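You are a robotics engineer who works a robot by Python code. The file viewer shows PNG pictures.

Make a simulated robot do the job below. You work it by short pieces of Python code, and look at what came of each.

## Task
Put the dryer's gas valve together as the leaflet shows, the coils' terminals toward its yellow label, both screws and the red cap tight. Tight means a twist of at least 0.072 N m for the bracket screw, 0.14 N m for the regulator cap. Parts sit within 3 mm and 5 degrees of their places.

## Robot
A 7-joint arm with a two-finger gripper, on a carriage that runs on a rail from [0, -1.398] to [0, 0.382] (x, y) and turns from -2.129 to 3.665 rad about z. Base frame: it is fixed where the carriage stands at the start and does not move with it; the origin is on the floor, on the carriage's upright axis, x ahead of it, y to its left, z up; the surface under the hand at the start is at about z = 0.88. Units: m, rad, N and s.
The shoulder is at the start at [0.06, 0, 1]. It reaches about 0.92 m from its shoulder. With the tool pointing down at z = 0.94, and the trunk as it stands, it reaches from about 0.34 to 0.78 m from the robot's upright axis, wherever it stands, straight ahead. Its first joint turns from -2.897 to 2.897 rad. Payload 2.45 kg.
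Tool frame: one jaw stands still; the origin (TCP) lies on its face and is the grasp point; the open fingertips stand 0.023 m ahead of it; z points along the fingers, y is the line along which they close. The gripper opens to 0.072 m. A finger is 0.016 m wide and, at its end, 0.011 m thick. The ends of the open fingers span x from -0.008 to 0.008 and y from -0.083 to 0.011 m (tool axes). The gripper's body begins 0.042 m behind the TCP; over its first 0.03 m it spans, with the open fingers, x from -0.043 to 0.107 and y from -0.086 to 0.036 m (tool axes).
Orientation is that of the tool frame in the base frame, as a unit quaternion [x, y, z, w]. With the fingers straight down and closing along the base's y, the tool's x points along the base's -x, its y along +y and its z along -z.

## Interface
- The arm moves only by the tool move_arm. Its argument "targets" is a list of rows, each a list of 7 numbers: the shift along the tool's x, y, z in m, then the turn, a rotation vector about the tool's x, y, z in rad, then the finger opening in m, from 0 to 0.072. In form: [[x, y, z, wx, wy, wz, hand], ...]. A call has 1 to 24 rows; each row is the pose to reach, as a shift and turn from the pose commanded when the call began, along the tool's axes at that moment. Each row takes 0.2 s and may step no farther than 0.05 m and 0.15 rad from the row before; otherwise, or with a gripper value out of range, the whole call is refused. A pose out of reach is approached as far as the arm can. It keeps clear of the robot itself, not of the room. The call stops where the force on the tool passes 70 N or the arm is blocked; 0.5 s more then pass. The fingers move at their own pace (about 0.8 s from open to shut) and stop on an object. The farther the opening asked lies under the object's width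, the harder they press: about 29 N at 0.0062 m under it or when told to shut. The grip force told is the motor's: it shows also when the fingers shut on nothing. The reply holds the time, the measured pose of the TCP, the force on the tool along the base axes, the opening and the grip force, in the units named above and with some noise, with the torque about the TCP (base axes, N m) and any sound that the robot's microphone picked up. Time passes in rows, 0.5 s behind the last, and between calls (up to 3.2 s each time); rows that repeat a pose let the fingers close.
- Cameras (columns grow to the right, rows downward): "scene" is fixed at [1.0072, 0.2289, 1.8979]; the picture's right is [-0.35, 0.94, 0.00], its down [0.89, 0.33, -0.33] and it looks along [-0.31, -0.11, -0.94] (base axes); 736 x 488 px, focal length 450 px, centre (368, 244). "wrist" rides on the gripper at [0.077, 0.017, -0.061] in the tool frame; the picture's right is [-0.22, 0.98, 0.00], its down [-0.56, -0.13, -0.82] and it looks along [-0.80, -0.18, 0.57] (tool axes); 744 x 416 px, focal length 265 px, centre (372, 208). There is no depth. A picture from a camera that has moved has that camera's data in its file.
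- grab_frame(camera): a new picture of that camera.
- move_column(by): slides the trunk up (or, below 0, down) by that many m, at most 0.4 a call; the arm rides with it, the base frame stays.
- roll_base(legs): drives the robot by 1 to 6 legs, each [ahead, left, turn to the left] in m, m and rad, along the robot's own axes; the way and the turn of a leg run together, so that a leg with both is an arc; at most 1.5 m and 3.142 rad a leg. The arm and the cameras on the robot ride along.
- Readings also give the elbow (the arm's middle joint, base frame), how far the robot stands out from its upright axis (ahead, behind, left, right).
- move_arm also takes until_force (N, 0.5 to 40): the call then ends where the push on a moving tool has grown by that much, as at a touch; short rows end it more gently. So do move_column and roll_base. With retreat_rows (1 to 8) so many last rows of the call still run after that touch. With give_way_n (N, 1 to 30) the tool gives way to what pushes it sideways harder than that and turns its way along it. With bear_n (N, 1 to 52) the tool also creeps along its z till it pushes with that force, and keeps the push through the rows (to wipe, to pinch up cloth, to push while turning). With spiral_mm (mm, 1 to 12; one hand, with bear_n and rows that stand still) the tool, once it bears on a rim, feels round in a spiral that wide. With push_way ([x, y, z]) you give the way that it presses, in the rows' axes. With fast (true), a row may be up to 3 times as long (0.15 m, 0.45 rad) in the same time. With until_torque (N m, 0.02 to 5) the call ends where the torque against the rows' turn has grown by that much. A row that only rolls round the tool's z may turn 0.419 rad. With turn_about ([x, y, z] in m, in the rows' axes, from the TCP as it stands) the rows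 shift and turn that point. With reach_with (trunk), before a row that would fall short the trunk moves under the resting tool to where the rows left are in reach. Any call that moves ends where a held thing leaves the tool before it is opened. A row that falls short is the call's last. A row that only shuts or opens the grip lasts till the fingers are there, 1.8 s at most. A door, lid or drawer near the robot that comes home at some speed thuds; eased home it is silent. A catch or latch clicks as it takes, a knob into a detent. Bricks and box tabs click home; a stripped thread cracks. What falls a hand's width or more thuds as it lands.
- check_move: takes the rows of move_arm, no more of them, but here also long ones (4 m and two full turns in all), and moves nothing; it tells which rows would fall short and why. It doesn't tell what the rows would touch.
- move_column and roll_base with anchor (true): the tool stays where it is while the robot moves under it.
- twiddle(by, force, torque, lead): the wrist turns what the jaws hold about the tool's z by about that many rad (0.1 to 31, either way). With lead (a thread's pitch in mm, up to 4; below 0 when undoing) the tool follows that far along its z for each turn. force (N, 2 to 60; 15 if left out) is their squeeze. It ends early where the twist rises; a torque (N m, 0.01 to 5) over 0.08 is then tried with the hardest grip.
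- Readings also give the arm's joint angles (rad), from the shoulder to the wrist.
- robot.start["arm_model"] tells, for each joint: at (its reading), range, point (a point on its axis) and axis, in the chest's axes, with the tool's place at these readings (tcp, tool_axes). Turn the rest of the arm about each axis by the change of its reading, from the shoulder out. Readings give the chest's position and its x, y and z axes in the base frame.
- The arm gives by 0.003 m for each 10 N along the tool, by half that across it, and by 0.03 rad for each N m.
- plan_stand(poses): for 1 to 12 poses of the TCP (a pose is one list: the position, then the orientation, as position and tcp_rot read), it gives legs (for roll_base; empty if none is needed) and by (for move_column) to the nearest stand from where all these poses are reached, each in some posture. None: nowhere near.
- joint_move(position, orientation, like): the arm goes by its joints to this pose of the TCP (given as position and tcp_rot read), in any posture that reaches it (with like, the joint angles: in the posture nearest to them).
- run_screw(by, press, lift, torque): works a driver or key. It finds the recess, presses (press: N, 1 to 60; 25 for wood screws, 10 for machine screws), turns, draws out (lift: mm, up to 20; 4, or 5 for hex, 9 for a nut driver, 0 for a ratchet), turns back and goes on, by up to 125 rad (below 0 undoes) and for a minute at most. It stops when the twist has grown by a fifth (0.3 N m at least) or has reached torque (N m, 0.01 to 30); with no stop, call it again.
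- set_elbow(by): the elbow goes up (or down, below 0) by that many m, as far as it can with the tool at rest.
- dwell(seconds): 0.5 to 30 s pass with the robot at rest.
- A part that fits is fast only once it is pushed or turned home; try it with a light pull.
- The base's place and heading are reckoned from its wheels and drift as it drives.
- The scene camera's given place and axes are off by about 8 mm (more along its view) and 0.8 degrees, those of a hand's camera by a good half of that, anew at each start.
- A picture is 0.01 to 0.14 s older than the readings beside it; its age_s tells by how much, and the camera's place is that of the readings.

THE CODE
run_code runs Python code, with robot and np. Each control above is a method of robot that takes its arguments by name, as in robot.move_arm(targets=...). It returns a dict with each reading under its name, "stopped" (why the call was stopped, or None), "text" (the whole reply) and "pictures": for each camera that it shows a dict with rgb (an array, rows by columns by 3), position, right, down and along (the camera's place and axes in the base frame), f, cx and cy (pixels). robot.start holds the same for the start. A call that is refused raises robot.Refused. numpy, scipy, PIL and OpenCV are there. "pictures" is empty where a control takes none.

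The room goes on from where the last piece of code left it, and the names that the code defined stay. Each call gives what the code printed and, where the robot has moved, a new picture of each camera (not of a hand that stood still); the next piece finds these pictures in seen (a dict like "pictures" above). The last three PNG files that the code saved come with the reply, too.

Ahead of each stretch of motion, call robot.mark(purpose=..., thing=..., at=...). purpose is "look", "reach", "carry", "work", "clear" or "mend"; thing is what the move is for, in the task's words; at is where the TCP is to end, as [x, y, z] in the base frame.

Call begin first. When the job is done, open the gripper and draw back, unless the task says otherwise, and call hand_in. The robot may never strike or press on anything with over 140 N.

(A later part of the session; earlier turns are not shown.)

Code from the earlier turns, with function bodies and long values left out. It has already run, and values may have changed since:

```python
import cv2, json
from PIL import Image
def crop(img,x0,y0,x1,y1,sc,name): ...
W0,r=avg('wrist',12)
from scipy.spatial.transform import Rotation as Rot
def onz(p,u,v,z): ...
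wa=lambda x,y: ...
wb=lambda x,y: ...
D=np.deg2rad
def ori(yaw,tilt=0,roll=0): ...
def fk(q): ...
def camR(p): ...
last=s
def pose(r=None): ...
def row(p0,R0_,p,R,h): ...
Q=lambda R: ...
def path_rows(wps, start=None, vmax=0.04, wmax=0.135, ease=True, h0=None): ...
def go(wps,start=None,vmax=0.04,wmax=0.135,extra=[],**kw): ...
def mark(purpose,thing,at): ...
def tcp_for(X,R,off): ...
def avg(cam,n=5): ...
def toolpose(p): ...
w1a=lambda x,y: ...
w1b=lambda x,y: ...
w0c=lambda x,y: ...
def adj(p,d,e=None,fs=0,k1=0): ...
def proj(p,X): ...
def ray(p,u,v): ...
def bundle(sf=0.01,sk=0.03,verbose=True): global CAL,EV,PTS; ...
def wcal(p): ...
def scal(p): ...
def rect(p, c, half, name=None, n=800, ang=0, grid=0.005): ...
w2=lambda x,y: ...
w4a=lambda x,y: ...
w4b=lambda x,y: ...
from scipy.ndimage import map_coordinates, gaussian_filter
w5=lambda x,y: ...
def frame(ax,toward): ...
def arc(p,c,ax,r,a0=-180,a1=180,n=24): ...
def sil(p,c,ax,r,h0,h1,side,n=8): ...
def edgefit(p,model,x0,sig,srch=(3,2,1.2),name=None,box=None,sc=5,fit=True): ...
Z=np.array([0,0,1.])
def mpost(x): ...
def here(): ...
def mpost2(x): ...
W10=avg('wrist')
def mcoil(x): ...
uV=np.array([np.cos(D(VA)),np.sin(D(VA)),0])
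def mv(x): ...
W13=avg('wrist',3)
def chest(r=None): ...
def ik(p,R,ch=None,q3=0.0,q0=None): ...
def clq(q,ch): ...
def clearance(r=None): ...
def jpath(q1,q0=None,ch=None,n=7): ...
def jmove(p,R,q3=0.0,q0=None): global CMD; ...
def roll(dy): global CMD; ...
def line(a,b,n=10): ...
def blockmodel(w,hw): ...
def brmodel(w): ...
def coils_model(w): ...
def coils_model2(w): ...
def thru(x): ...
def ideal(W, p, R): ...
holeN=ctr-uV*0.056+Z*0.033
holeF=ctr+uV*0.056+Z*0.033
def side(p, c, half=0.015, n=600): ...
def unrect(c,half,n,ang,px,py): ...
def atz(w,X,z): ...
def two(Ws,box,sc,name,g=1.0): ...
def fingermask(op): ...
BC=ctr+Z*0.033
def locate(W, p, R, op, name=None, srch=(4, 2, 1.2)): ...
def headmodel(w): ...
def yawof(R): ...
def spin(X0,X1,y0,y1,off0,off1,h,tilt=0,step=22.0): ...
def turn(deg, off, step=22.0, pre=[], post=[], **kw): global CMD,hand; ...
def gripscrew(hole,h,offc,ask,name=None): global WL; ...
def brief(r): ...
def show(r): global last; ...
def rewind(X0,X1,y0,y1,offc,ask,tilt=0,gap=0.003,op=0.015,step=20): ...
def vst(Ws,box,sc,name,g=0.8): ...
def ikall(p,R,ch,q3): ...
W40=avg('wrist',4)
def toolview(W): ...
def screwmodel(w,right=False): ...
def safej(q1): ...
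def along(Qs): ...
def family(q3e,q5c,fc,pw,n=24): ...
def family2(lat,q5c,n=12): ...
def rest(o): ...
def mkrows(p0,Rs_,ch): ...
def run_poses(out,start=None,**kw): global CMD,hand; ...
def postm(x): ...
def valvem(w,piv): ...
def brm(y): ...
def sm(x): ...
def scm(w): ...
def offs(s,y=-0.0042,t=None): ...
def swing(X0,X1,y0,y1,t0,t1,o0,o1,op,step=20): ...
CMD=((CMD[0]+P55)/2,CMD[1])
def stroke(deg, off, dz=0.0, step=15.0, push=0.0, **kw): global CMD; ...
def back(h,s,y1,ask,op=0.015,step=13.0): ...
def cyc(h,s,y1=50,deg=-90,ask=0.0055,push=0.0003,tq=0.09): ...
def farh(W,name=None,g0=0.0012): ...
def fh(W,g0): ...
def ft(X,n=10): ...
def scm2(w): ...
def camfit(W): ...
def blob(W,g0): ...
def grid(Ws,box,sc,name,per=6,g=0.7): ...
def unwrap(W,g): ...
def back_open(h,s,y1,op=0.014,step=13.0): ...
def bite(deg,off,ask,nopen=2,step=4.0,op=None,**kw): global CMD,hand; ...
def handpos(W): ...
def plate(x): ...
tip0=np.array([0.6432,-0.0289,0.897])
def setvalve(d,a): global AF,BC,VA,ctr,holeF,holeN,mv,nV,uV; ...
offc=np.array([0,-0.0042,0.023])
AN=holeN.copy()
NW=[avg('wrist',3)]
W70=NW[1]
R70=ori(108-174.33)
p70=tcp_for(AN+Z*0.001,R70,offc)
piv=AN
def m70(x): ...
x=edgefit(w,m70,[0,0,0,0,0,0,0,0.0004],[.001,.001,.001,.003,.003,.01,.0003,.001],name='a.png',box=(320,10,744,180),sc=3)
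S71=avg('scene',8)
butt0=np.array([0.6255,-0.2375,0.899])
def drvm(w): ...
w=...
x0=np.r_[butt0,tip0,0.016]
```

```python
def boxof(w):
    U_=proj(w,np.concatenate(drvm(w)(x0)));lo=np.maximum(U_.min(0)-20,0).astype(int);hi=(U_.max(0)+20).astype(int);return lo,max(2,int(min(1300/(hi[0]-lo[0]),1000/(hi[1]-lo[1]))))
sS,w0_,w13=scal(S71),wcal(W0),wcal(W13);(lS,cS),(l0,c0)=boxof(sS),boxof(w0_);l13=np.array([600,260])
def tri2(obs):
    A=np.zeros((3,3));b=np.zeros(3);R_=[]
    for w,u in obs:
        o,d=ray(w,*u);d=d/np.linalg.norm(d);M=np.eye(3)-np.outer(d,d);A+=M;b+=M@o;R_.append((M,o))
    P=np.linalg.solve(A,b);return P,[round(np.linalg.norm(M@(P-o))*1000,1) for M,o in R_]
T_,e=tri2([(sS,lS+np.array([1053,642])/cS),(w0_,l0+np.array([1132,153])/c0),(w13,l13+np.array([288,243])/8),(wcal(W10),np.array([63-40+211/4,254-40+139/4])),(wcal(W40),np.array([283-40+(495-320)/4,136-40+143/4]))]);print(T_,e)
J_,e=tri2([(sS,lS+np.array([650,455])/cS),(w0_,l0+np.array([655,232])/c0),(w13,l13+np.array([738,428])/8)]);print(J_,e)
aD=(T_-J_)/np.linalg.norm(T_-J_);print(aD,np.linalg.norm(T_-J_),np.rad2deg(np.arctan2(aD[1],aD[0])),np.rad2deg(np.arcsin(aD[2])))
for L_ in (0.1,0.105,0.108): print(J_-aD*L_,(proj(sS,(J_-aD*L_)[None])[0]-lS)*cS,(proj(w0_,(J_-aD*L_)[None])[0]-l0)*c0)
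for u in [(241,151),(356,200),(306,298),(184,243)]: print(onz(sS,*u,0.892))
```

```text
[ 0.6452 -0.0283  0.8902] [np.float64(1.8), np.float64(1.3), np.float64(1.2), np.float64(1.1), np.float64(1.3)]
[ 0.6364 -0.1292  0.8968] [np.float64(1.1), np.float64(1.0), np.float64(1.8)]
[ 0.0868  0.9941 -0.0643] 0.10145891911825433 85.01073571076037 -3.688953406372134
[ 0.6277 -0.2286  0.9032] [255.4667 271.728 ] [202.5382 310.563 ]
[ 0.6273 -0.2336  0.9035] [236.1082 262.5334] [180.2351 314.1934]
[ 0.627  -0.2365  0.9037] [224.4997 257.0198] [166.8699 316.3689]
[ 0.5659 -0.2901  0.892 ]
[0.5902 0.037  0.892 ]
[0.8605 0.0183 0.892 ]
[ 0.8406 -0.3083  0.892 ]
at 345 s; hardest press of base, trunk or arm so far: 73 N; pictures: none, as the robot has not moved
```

```python
BUTT=J_-aD*0.105;G0=BUTT+aD*0.035;Rp=ori(-95,-45);offG=np.array([0,-0.016,0.011])
pp=tcp_for(G0,Rp,offG);aT=Rp.T@aD;ALP=np.rad2deg(np.arctan2(aT[0],aT[2]));offT=offG+aT*0.1715;print(G0,pp,aT,ALP,offT)
ch=chest()
for ry in (0.05,-0.05,-0.15,-0.25):
    for q3 in (-0.8,-0.4,0,0.4):
        c_=np.array([0,ry,ch[2]]);q,e=ik(pp,Rp,ch=c_,q3=q3,q0=[-0.4,1,q3,1.2,0.8,1.2,1.3]);print(ry,q.round(2),round(e,4),clq(q,c_),(fk(q)[0][3]+c_).round(2))
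for ry in (0.25,0.35):
  for H in (holeN,holeF):
    for y_ in (75,60,30,0,-30,-60,-75):
        R_=ori(y_,ALP);c_=np.array([0,ry,ch[2]]);q,e=ik(tcp_for(H+Z*0.002,R_,offT),R_,ch=c_,q3=0.55*D(y_),q0=[0,0.8,0,1.2,0,0.8,-D(y_)]);print(ry,y_,q.round(2),round(e,4),clq(q,c_))
```

```text
[ 0.6303 -0.1988  0.9013] [ 0.6456 -0.2079  0.9091] [ 0.6601 -0.0002  0.7511] 41.311046529049264 [ 0.1132 -0.016   0.1398]
0.05 [ 0.32  1.39 -0.8   0.87  0.57  2.23 -0.15] 0.0 0.106 [ 0.44 -0.1   1.15]
0.05 [ 0.44  1.3  -0.4   0.87  0.37  1.96  0.07] 0.0 0.139 [ 0.42 -0.14  1.17]
0.05 [ 0.59  1.27 -0.    0.87  0.12  1.78  0.28] 0.0 0.175 [ 0.39 -0.17  1.18]
0.05 [ 0.74  1.3   0.4   0.87 -0.19  1.66  0.49] 0.0 0.207 [ 0.37 -0.21  1.17]
-0.05 [ 0.09  1.28 -0.8   1.22  0.7   2.06 -0.14] 0.0 0.123 [ 0.45 -0.11  1.19]
-0.05 [ 0.26  1.17 -0.4   1.22  0.55  1.73  0.1 ] 0.0 0.178 [ 0.43 -0.16  1.23]
-0.05 [ 0.46  1.13 -0.    1.22  0.33  1.49  0.34] 0.0 0.227 [ 0.4  -0.22  1.24]
-0.05 [0.66 1.17 0.4  1.22 0.03 1.33 0.61] 0.0 0.267 [ 0.37 -0.28  1.23]
-0.15 [-0.12  1.22 -0.8   1.42  0.84  1.93 -0.08] 0.0 0.153 [ 0.45 -0.13  1.21]
-0.15 [ 0.08  1.09 -0.4   1.42  0.72  1.57  0.15] 0.0 0.223 [ 0.43 -0.2   1.25]
-0.15 [ 0.31  1.05 -0.    1.42  0.52  1.3   0.39] 0.0 0.28 [ 0.41 -0.26  1.27]
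-0.15 [0.54 1.09 0.4  1.42 0.22 1.1  0.68] 0.0 0.324 [ 0.39 -0.33  1.25]
-0.25 [-0.31  1.19 -0.8   1.52  0.98  1.83  0.02] 0.0 0.182 [ 0.44 -0.16  1.23]
-0.25 [-0.1   1.05 -0.4   1.52  0.88  1.45  0.22] 0.0 0.265 [ 0.43 -0.23  1.27]
-0.25 [ 0.15  1.01 -0.    1.52  0.7   1.15  0.44] 0.0 0.331 [ 0.42 -0.3   1.28]
-0.25 [0.39 1.05 0.4  1.52 0.4  0.92 0.74] 0.0 0.361 [ 0.41 -0.38  1.27]
0.25 75 [ 0.44  0.82  0.72  1.28 -0.08  1.12 -1.68] 0.0 0.136
0.25 60 [ 0.38  0.71  0.58  1.43  0.15  0.85 -1.5 ] 0.0 0.138
0.25 30 [ 0.14  0.57  0.29  1.6   0.33  0.42 -0.93] 0.0 0.126
0.25 0 [-0.18  0.55  0.    1.61 -0.5   0.34  0.45] 0.0 0.121
0.25 -30 [-0.45  0.65 -0.29  1.44 -0.76  0.71  1.01] 0.0 0.128
0.25 -60 [-0.59  0.86 -0.58  1.12 -0.64  1.22  1.07] 0.0 0.124
0.25 -75 [-0.58  1.   -0.72  0.89 -0.59  1.56  1.04] 0.0 0.097
0.25 75 [ 0.14  1.13  0.72  0.57 -0.41  1.49 -1.63] 0.0 0.037
0.25 60 [ 0.16  0.98  0.58  0.87 -0.16  1.09 -1.32] 0.0 0.09
0.25 30 [-0.    0.82  0.29  1.12 -0.07  0.64 -0.62] 0.0 0.142
0.25 0 [-0.25  0.82 -0.    1.09 -0.48  0.64  0.29] 0.0 0.138
0.25 -30 [-0.42  0.98 -0.29  0.78 -0.64  1.08  0.7 ] 0.0 0.096
0.25 -60 [-0.41  1.26 -0.58  0.21 -0.65  1.66  0.81] 0.1291 -0.008
0.25 -75 [-0.42  1.27 -0.72  0.21 -0.55  1.7   0.97] 0.272 -0.01
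0.35 75 [ 0.58  0.86  0.72  1.2  -0.15  1.29 -1.85] 0.0 0.127
0.35 60 [ 0.54  0.74  0.58  1.37  0.11  1.01 -1.67] 0.0 0.133
0.35 30 [ 0.32  0.58  0.29  1.59  0.45  0.55 -1.25] 0.0 0.126
0.35 0 [ 0.01  0.53 -0.    1.64 -0.05  0.29 -0.1 ] 0.0 0.121
0.35 -30 [-0.29  0.61 -0.29  1.53 -0.67  0.55  0.89] 0.0 0.13
0.35 -60 [-0.46  0.8  -0.58  1.25 -0.6   1.03  1.04] 0.0 0.134
0.35 -75 [-0.48  0.92 -0.72  1.06 -0.54  1.33  1.04] 0.0 0.118
0.35 75 [ 0.26  1.15  0.72  0.5  -0.45  1.66 -1.81] 0.0 0.03
0.35 60 [ 0.3   0.98  0.58  0.85 -0.15  1.21 -1.49] 0.0 0.092
0.35 30 [ 0.16  0.8   0.29  1.15  0.09  0.69 -0.9 ] 0.0 0.143
0.35 0 [-0.09  0.77  0.    1.19 -0.27  0.54  0.05] 0.0 0.145
0.35 -30 [-0.3   0.88 -0.29  0.98 -0.56  0.87  0.66] 0.0 0.125
0.35 -60 [-0.27  1.25 -0.58  0.21 -0.65  1.72  0.68] 0.0162 -0.009
0.35 -75 [-0.29  1.26 -0.72  0.21 -0.57  1.75  0.85] 0.1525 -0.013
at 345 s; hardest press of base, trunk or arm so far: 73 N; pictures: none, as the robot has not moved
```

```python
R_=CMD[1];pu=np.array([0.715,0.27,1.045]);Ru=ori(-98,-22)
mark('clear','near bracket screw',pu)
out=[(CMD[0],R_,0.016)]+path_rows([(CMD[0]+R_[:,1]*0.002+Z*0.03,R_,0.03),(pu,Ru,0.046)],CMD,0.03,0.135)
r=run_poses(out,start=CMD)
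ppre=tcp_for(G0+Z*0.055,Rp,offG-[0,0.006,0])
mark('reach','screwdriver',ppre)
assert not r['stopped'] and clearance()>0.05
r=roll(-0.45)
CMD=(pose()[0],CMD[1])
r=go([(ppre,Rp,0.046)],start=CMD)
W72=avg('wrist',5);S72=avg('scene',4)
x0=np.r_[BUTT,T_,0.016];w=ideal(W72,*pose())
edgefit(w,drvm(w),x0,None,name='a.png',fit=False,box=(220,0,480,300),sc=3)
print(pose()[0]-CMD[0],Rot.from_matrix(pose()[1]@CMD[1].T).as_rotvec())
```

```text
p [0.7157, 0.2701, 1.0464] F [0.0, -0.2, 0.6] M [0.01, -0.05, 0.04] g 0.0454 0.0 q3 -0.257 q7 0.791 cl 0.095 []
  p [0.7154, -0.1753, 1.0467] F [0.3, -0.2, -0.2] M [-0.02, -0.01, 0.01] g 0.0454 0.1 q3 -0.257 q7 0.792 cl 0.199 []
[ 0.715 -0.18   1.045] [ 0.0015 -0.0945  1.0978] 0.199
  p [0.6501, -0.2081, 0.9642] F [-0.2, 0.8, 0.4] M [0.01, -0.03, -0.04] g 0.0454 0.0 q3 -0.031 q7 0.394 cl 0.254 []
[-0.0015  0.0003  0.0001] [-0.0006  0.0017 -0.0055]
at 351 s; hardest press of base, trunk or arm so far: 73 N; pictures: scene, wrist, a.png
```

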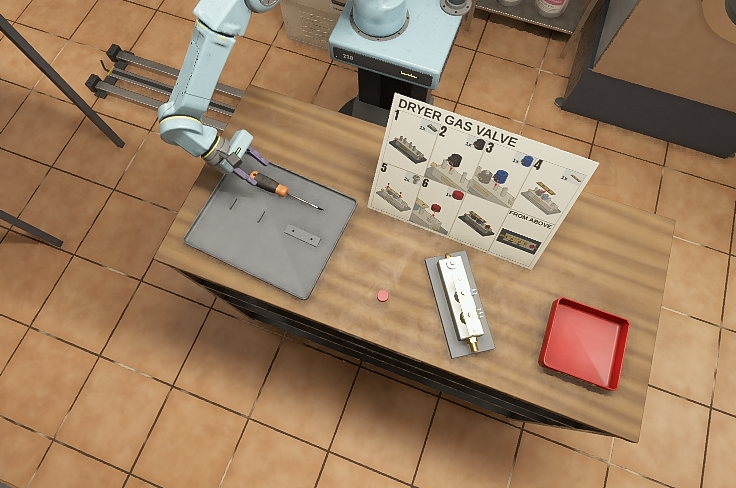

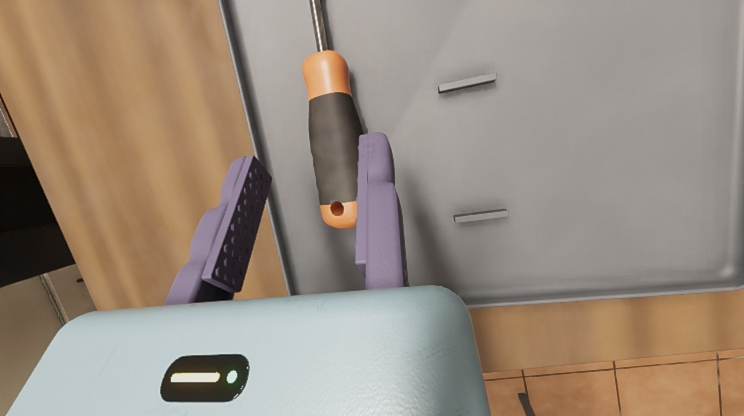

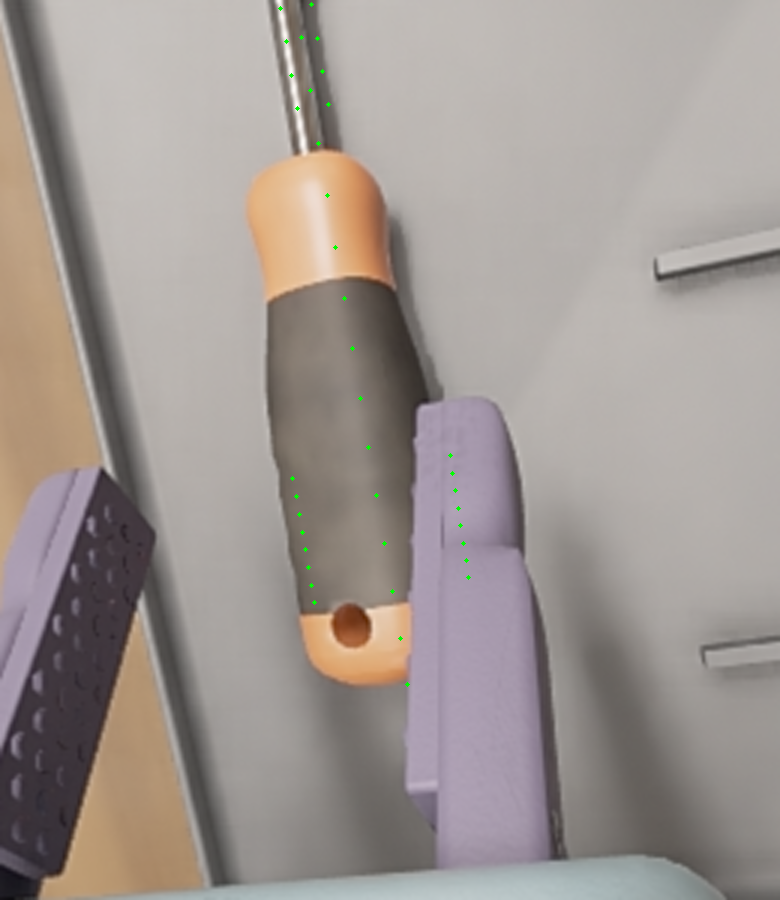

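```python
P72=(CMD[0]+pose()[0])/2;R72=pose()[1];w=ideal(W72,P72,R72)
side=np.cross(aD,Z);side/=np.linalg.norm(side)
# profile of the handle, from the picture
def prof(w,B,a,L):
    o=[]
    for s_ in (1,-1):
        c=B+a*L;d=w['position']-c;b=np.cross(a,d);b/=np.linalg.norm(b);t=np.linspace(0.0,0.024,240) if L<0.104 else np.linspace(-0.0005,0.007,75)
        u=proj(w,c+s_*t[:,None]*b)-0.5;v=np.stack([map_coordinates(np.sqrt(w['rgb'][...,k]),[u[:,1],u[:,0]],order=3) for k in range(3)],-1)
        g=np.linalg.norm(v[6:]-v[:-6],axis=1);g[t[3:-3]<(0.007 if L<0.104 else 0.0018)]=0;o.append(t[3:-3][g.argmax()])
    return np.round([(o[0]-o[1])/2*1000,(o[0]+o[1])/2*1000,o[0]*1000,o[1]*1000],1)
for L_ in (0.008,0.015,0.025,0.035,0.045,0.055,0.062,0.07,0.078,0.085,0.092,0.098,0.112,0.12,0.13): print(L_,prof(w,BUTT-side*0.002,aD,L_))
```

```text
0.008 [-2.8 13.3 10.4 16.1]
0.015 [ 0.5 11.1 11.5 10.6]
0.025 [-4.2 12.2  7.9 16.4]
0.035 [-3.3 13.1  9.7 16.4]
0.045 [-2.3 14.  11.7 16.3]
0.055 [-1.4 14.9 13.6 16.3]
0.062 [ 0.2 15.8 16.  15.7]
0.07 [ 0.2 14.5 14.7 14.4]
0.078 [ 0.2 13.  13.2 12.9]
0.085 [ 0.4 12.6 13.  12.3]
0.092 [ 1.6 14.4 16.  12.9]
0.098 [ 0.  13.3 13.3 13.3]
0.112 [0.5 3.1 3.7 2.6]
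0.12 [0.5 3.  3.5 2.5]
0.13 [1.9 4.4 6.3 2.4]
at 351 s; hardest press of base, trunk or arm so far: 73 N; pictures: none, as the robot has not moved
```

```python
G1=G0-side*0.002;CMD=(P72,R72)
pg=tcp_for(G1,Rp,offG-[0,0.0003,0]);PICK=(pg.copy(),Rp.copy())
mark('reach','screwdriver',pg)
r=go([(tcp_for(G1+Z*0.008,Rp,offG-[0,0.004,0]),Rp,0.046),(pg,Rp,0.046)],start=CMD,vmax=0.014,extra=[0.0])
W73=avg('wrist',5);S73=avg('scene',4);P73=pose()
crop(S73['rgb'],190,120,340,225,8,'a.png')
```

```text
p [0.6432, -0.2082, 0.9097] F [0.3, 0.0, 0.4] M [0.0, 0.03, 0.01] g 0.0329 28.8 q3 -0.023 q7 0.346 cl 0.25 []
at 353 s; hardest press of base, trunk or arm so far: 73 N; pictures: scene, wrist, a.png
```

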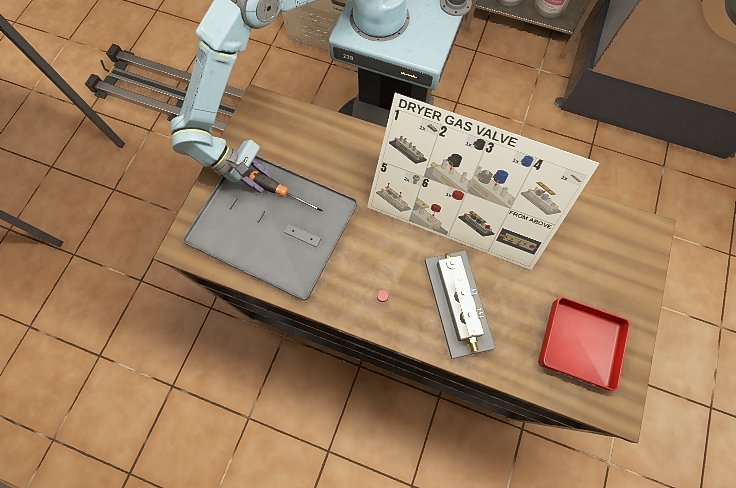

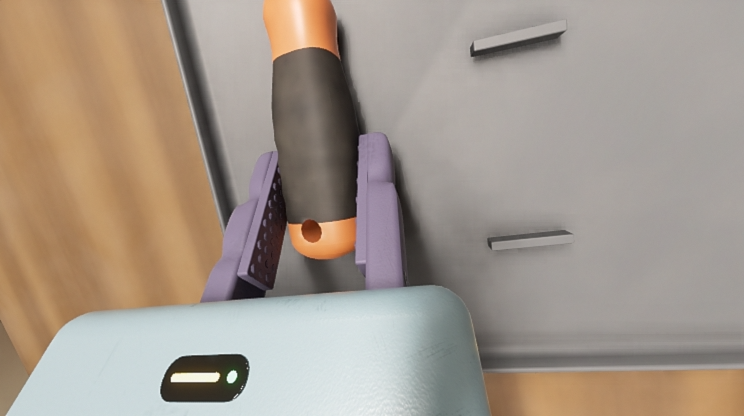

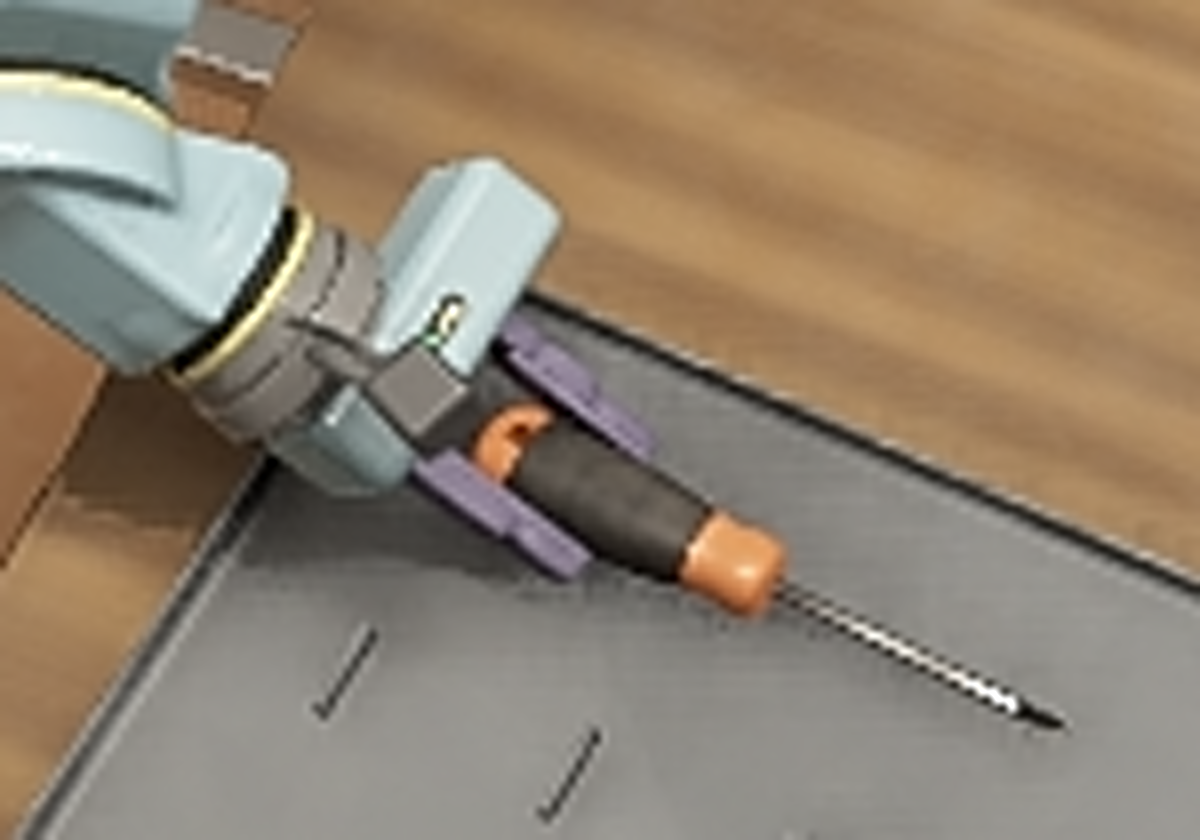

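```python
print(lS+np.array([1053,642])/cS,(190+1063/8,120+724/8))
offG=np.array([0,-0.0165,0.011]);offT=offG+aT*0.1715
Rw=ori(60,ALP);pw=tcp_for([holeN[0],-0.10,0.995],Rw,offT)
Rmid=Rp@Rot.from_rotvec(Rot.from_matrix(Rp.T@Rw).as_rotvec()*0.35).as_matrix()
outc=path_rows([(CMD[0]+Z*0.04,Rp,0.0),(np.array([0.67,-0.17,1.09]),Rmid,0.0),(pw,Rw,0.0)],CMD,0.03,0.135)
print(len(outc))
for o in outc[::2]: print(o[0].round(3),(o[0]+o[1]@offT).round(3))
print(robot.check_move(targets=mkrows(*CMD,outc))['text'])
```

```text
[323.7273 210.3636] (322.875, 210.5)
24
[ 0.644 -0.208  0.925] [ 0.643 -0.028  0.906]
[ 0.648 -0.202  0.971] [ 0.63  -0.024  0.945]
[ 0.655 -0.192  1.008] [ 0.609 -0.022  0.968]
[ 0.662 -0.182  1.045] [ 0.594 -0.025  0.986]
[ 0.669 -0.172  1.083] [ 0.585 -0.034  1.002]
[ 0.673 -0.162  1.1  ] [ 0.581 -0.045  0.997]
[ 0.677 -0.152  1.112] [ 0.585 -0.059  0.987]
[ 0.68  -0.141  1.124] [ 0.596 -0.072  0.98 ]
[ 0.684 -0.131  1.136] [ 0.616 -0.085  0.975]
[ 0.688 -0.121  1.148] [ 0.641 -0.095  0.975]
[ 0.692 -0.111  1.16 ] [ 0.672 -0.1    0.981]
[ 0.695 -0.1    1.172] [ 0.706 -0.101  0.992]
every row is in reach
at 353 s; hardest press of base, trunk or arm so far: 73 N; pictures: scene, wrist
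```

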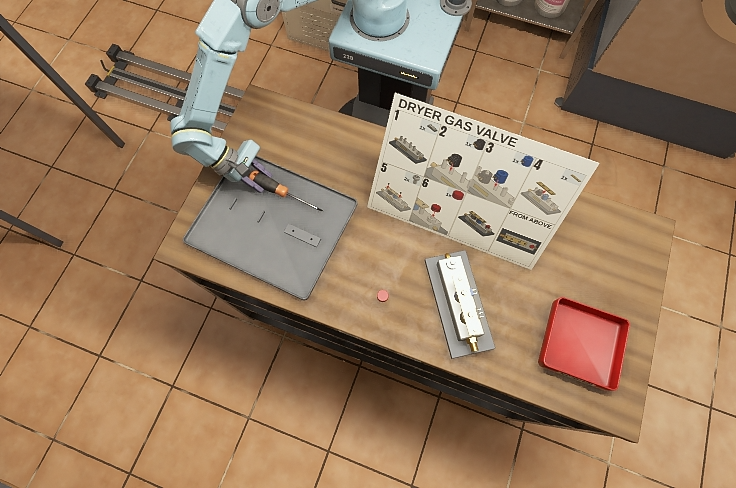

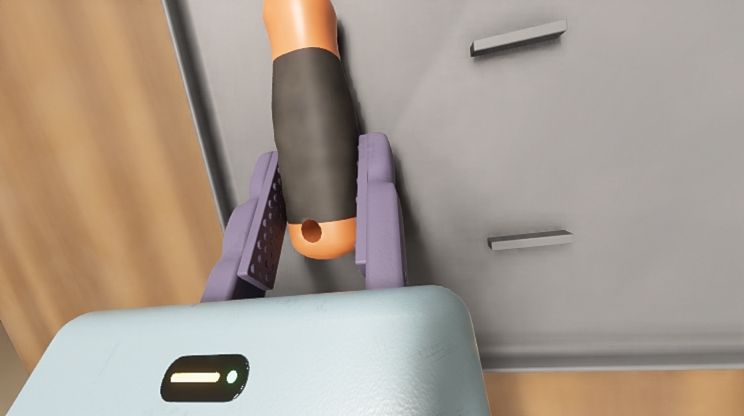

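```python
mark('carry','screwdriver',tcp_for(holeN+Z*0.02,Rw,offT))
r=run_poses(outc,start=CMD)
W74=avg('wrist',5);S74=avg('scene',6);P74=pose();C74=CMD
print(last['joint angles'],P74[0]-CMD[0],Rot.from_matrix(pose()[1]@CMD[1].T).as_rotvec())
def showdrv(S_,P,name):
    w=scal(S_);x0=np.r_[P[0]+P[1]@(offT-aT*0.2065),P[0]+P[1]@offT,0.016];edgefit(w,drvm(w),x0,None,name=name,fit=False)
showdrv(S74,P74,'a.png')
two([W73,W74],(220,0,420,280),3,'b.png')
```

```text
p [0.6963, -0.0973, 1.1756] F [0.0, -0.5, -1.5] M [-0.01, -0.01, -0.01] g 0.0329 29.4 q3 0.679 q7 -1.555 cl 0.3 []
[0.564, 0.723, 0.679, 1.332, -0.007, 1.044, -1.555] [0.0001 0.0007 0.0008] [-0.001   0.0024  0.0031]
at 359 s; hardest press of base, trunk or arm so far: 73 N; pictures: scene, wrist, a.png, b.png
```

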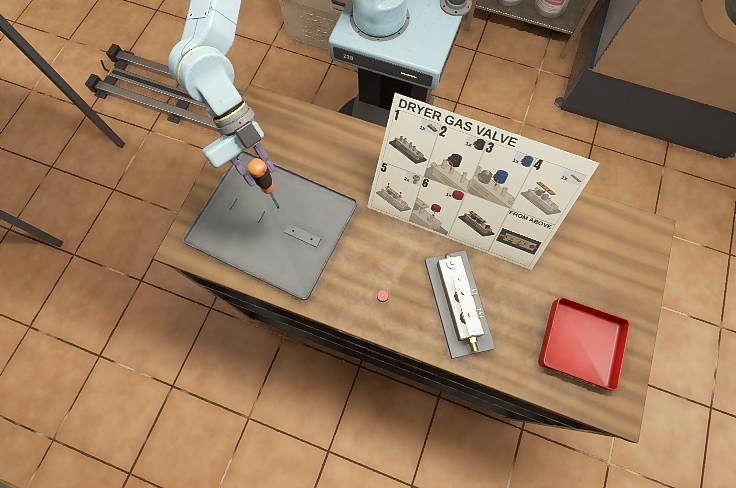

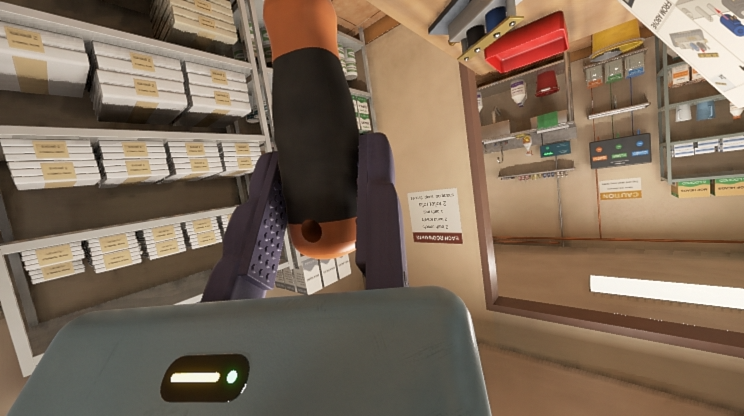

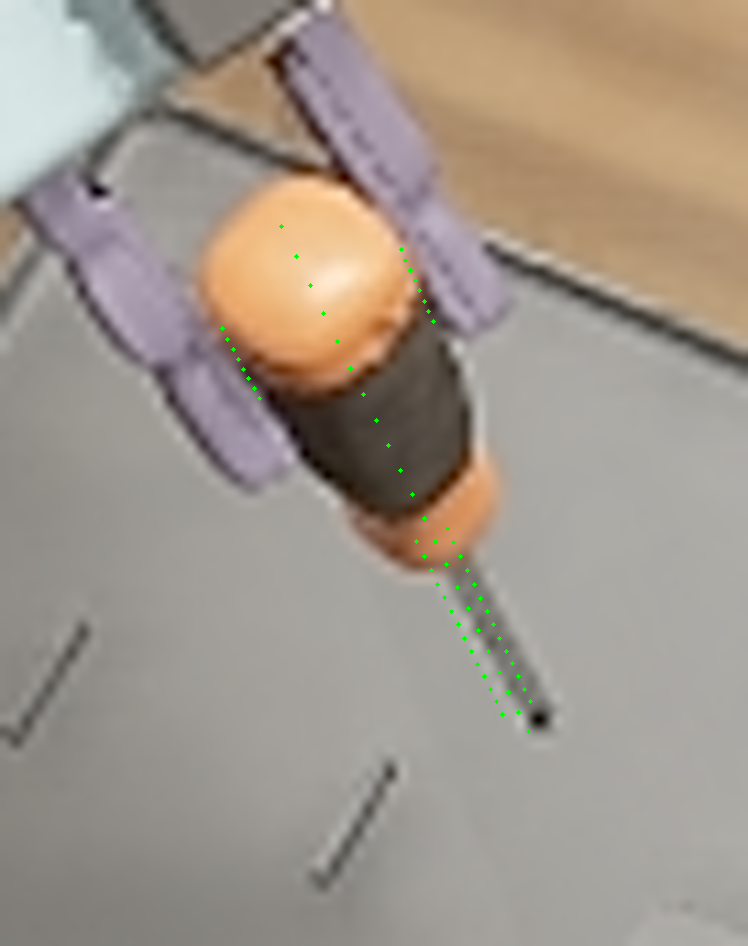

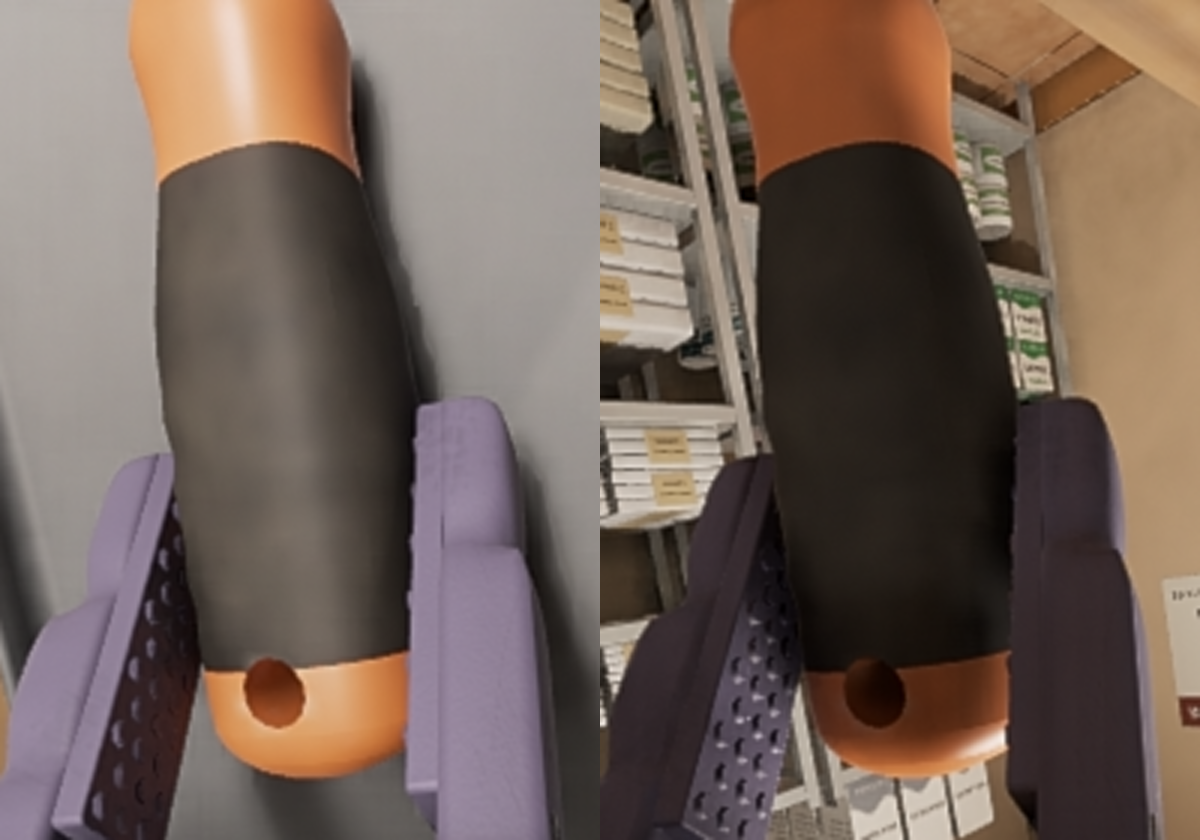

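```python
r=roll(0.424)
W75=avg('wrist',5);S75=avg('scene',8);P75=pose();print(P75[0]+P75[1]@offT,holeN)
showdrv(S75,P75,'a.png')
two([S74,S75],(440,255,485,300),16,'b.png',2.0)
```

```text
p [0.6959, 0.3253, 1.1745] F [0.3, -0.9, 0.0] M [0.03, 0.01, -0.02] g 0.0329 29.2 q3 0.679 q7 -1.553 cl 0.155 []
[0.6962 0.326  1.1748] [0.0001 0.3293 1.0984] 0.155
[0.7135 0.3231 0.9947] [0.7141 0.3293 0.959 ]
at 361 s; hardest press of base, trunk or arm so far: 73 N; pictures: scene, wrist, a.png, b.png
```

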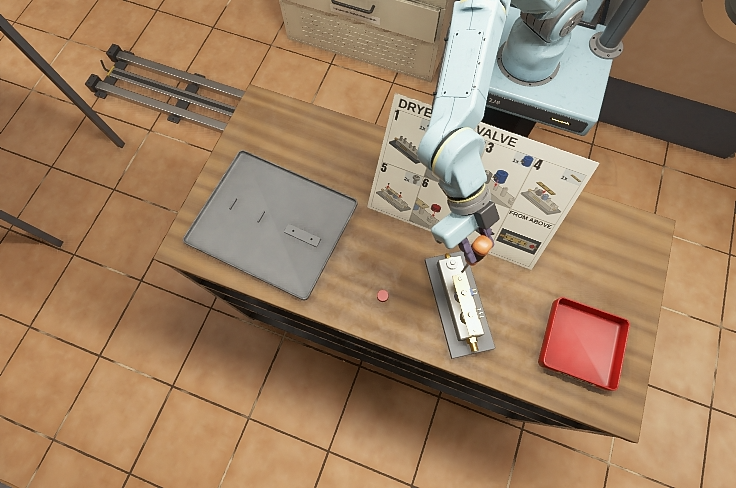

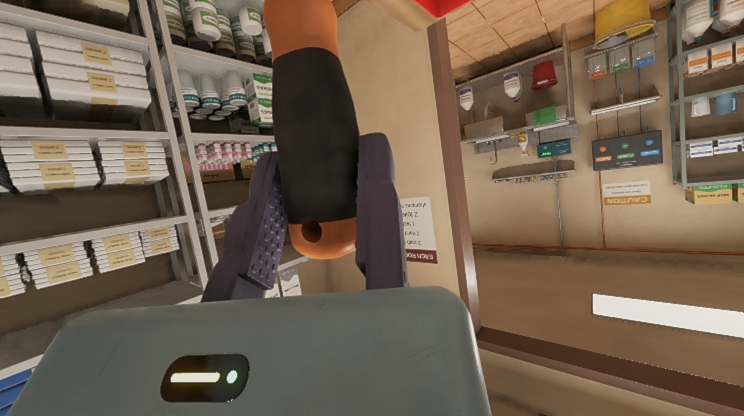

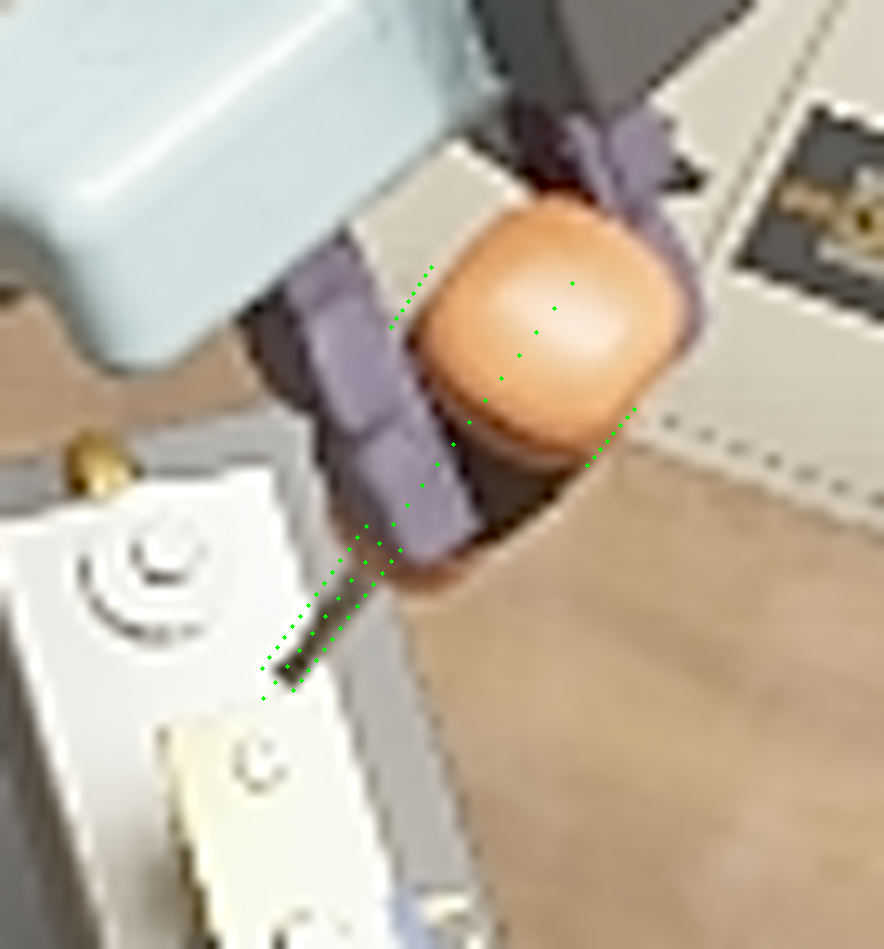

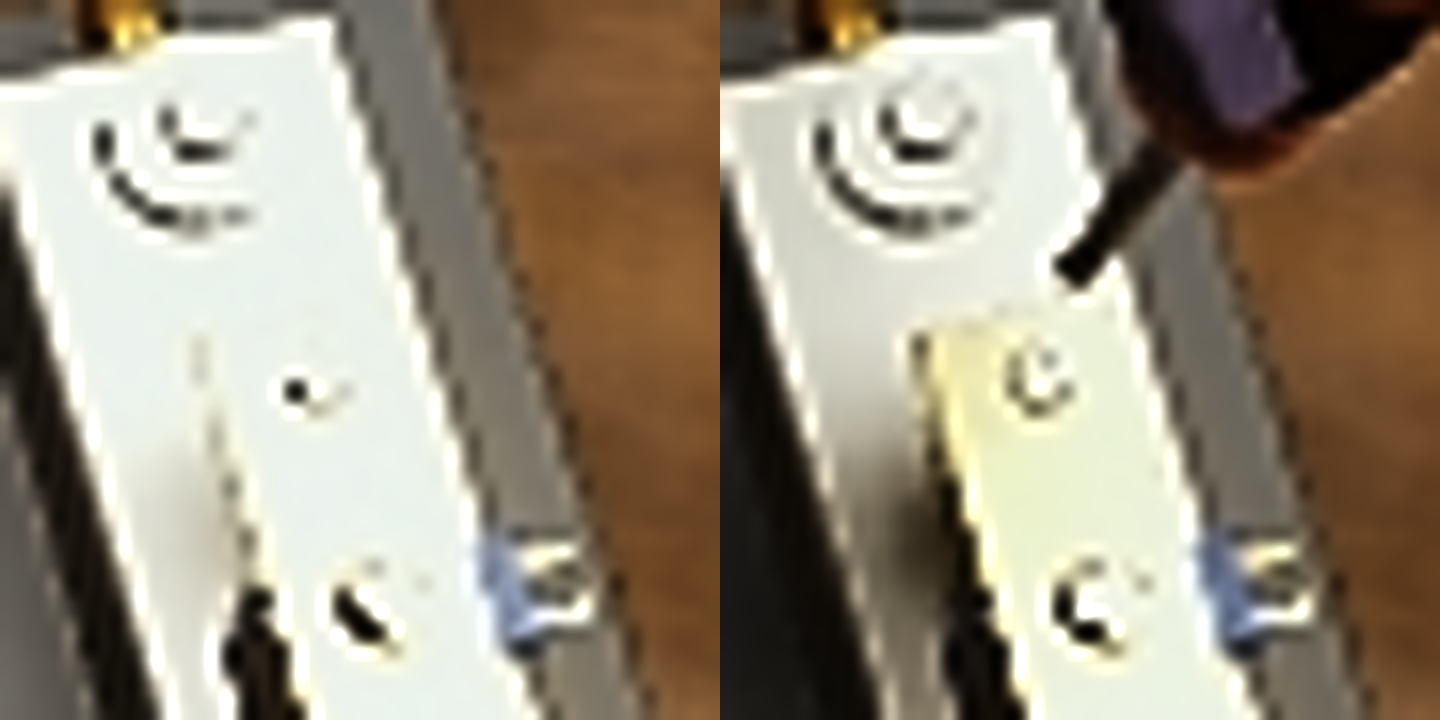

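```python
s=scal(S75)
for nm,P,u in (('near',holeN+Z*0.003,(460.0,278.7)),('post',BC-uV*0.024+Z*0.0035,(463.6,292.9))): print(nm,proj(s,P[None])[0],u)
def shaftoff(S_,P,Ls=(0.012,0.02,0.03,0.04,0.05,0.06),bg=None):
    w=scal(S_);o=[]
    a=P[1]@aT;T=P[0]+P[1]@offT
    for L_ in Ls:
        c=T-a*L_;d=w['position']-c;b=np.cross(a,d);b/=np.linalg.norm(b);t=np.linspace(-0.008,0.008,81)
        u=proj(w,c+t[:,None]*b)-0.5
        v=map_coordinates(S_['rgb'].mean(2),[u[:,1],u[:,0]],order=3);v0=map_coordinates(bg['rgb'].mean(2),[u[:,1],u[:,0]],order=3)
        k=np.clip(1-v/v0-0.08,0,None);o.append(round(float((k*t).sum()/k.sum()*1000),2))
    return b.round(3),o
print(shaftoff(S74,P74,bg=S75));print(shaftoff(S75,P75,bg=S74));print(shaftoff(S73,P73,Ls=(0.003,0.006,0.009),bg=S75))
# handle axis in the hand camera
tv=toolview(W73)
for L_ in (0.008,0.012,0.062,0.07,0.078,0.085,0.09): print(L_,prof(tv,offT-aT*0.2065,aT,L_))
def hm(w,P):
    def m(x):
        c=P[0]+P[1]@(offT-aT*0.1955)+np.r_[x[:2],0];t=np.linspace(0,2*np.pi,33)[:-1];e1=P[1][:,1];e2=np.cross(e1,P[1]@aT)
        rr=x[2]/(np.abs(np.cos(t))**2.8+np.abs(np.sin(t))**2.8)**(1/2.8);return [c+rr[:,None]*(np.cos(t)[:,None]*e1+np.sin(t)[:,None]*e2)]
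    return m
edgefit(scal(S74),hm(scal(S74),P74),[0,0,0.0155],[.003,.003,.001],srch=(2,1.2),name='a.png')
edgefit(scal(S75),hm(scal(S75),P75),[0,0,0.0155],[.003,.003,.001],srch=(2,1.2),name='b.png')
```

```text
near [460.0112 278.8791] (460.0, 278.7)
post [464.1445 292.967 ] (463.6, 292.9)
(array([ 0.742, -0.67 , -0.001]), [-3.29, -3.0, -2.83, -2.46, -2.11, -2.21])
(array([-0.301, -0.954,  0.001]), [-1.02, -0.91, -1.22, -0.8, -0.82, -1.07])
(array([ 0.943, -0.099, -0.317]), [4.3, 4.56, 4.96])
0.008 [-6.  15.4  9.4 21.4]
0.012 [-4.8 15.1 10.2 19.9]
0.062 [ 2.4 17.5 19.9 15.1]
0.07 [ 2.2 15.9 18.1 13.7]
0.078 [ 2.9 14.8 17.7 11.8]
0.085 [ 1.8 12.8 14.6 11. ]
0.09 [ 1.9 13.1 15.  11.1]
fit [0.0013 0.002  0.0151] rms px 0.33 used 0.91
fit [0.0007 0.001  0.0154] rms px 0.4 used 0.97
at 361 s; hardest press of base, trunk or arm so far: 73 N; pictures: a.png, b.png
```

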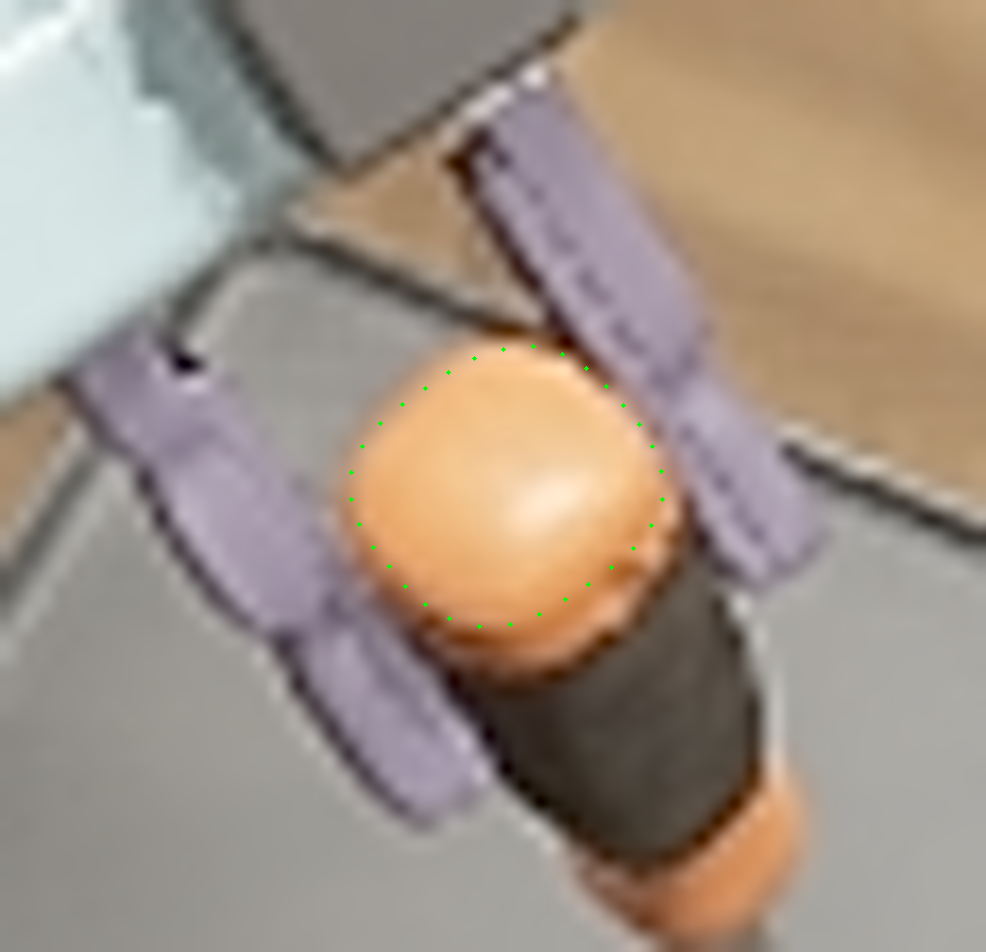

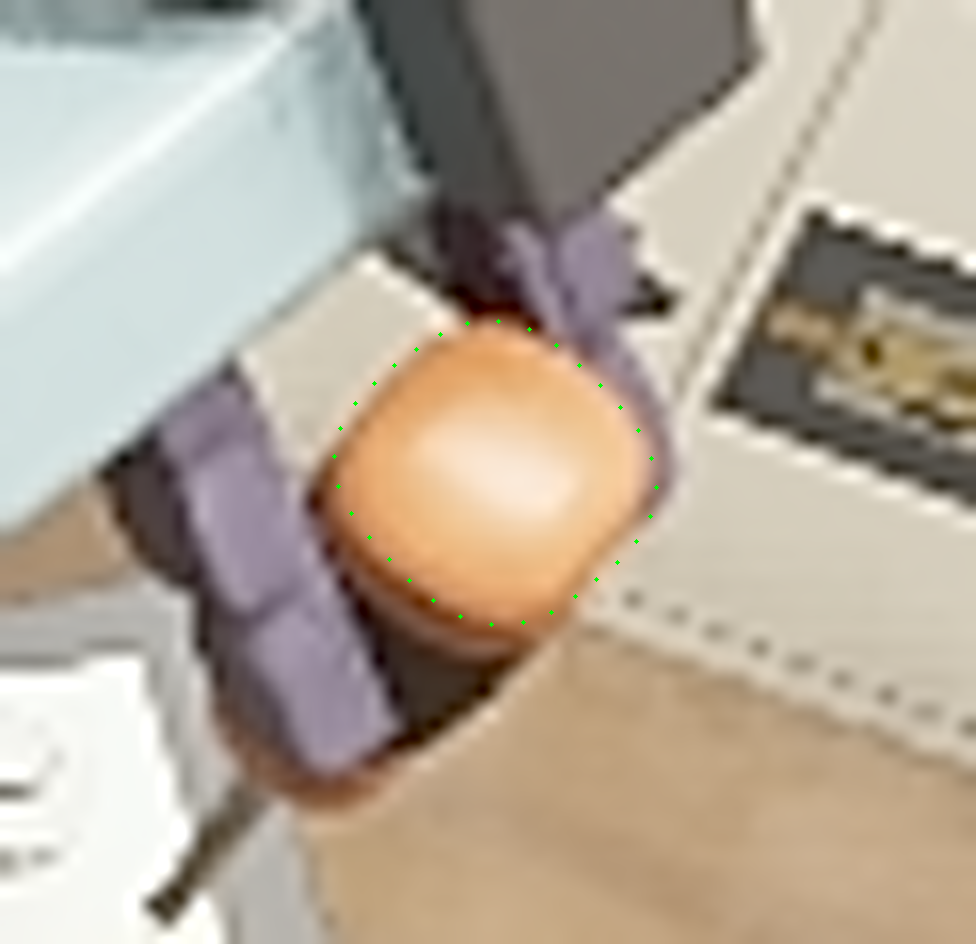

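```python
aT0=aT.copy();offT=offT+[0,0.0035,0];aT=aT0+[0,0.018,0];aT/=np.linalg.norm(aT)
def Rd(yaw):
    v=np.cross(aT,aT0);return ori(yaw,ALP)@Rot.from_rotvec(v).as_matrix()
# commanded frame re-tied to the mean of the last two readings
e_=((P74[0]-C74[0])[[0,2]]+(P75[0]-CMD[0])[[0,2]])/2
Rerr=Rot.from_matrix([P74[1]@Rw.T,P75[1]@Rw.T]).mean();print(e_,Rerr.as_rotvec(),Rot.from_matrix(P75[1]@Rw.T).as_rotvec())
CMD=(P75[0],P75[1])
ph=tcp_for(holeN+Z*0.010,Rd(60),offT)
mark('carry','screwdriver',ph)
r=go([(ph,Rd(60),0.0)],start=CMD,vmax=0.012)
S76=avg('scene',8);P76=pose();print(P76[0]+P76[1]@offT-holeN)
print(shaftoff(S76,CMD,bg=S74))
def tipview(S_,P,H,name,g=1.5):
    w=scal(S_);u0=proj(w,H[None])[0].astype(int);box=(u0[0]-12,u0[1]-16,u0[0]+16,u0[1]+12);sc=30
    im=cv2.resize(S_['rgb'][box[1]:box[3],box[0]:box[2]],None,fx=sc,fy=sc,interpolation=cv2.INTER_CUBIC);im=(255*(np.clip(im,0,255)/255)**g).astype(np.uint8).copy()
    T=P[0]+P[1]@offT
    for pts,col in ((np.array([T-P[1]@aT*L for L in (0,0.006,0.012,0.03,0.05)]),(0,255,0)),(arc(w,H+Z*0.003,Z,0.0045,n=16),(255,0,0))):
        for u in proj(w,pts): cv2.circle(im,(int((u[0]-box[0])*sc),int((u[1]-box[1])*sc)),3,col,-1)
    Image.fromarray(im).save(name)
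tipview(S76,CMD,holeN,'a.png');tipview(S75,P75,holeN,'b.png');tipview(S74,P74,P74[0]+P74[1]@offT,'c.png')
```

```text
[-0.0001  0.0003] [-0.0007  0.0022 -0.0008] [-0.0005  0.0021 -0.0046]
  p [0.6972, 0.3298, 1.1475] F [0.1, 0.3, -0.5] M [0.01, 0.04, -0.01] g 0.0323 28.9 q3 0.686 q7 -1.557 cl 0.137 []
[ 0.0016 -0.002   0.0091]
(array([-0.316, -0.949,  0.   ]), [-0.73, 0.15, -0.51, -0.52, -0.66, -0.15])
at 363 s; hardest press of base, trunk or arm so far: 73 N; pictures: scene, wrist, a.png, b.png, c.png
```

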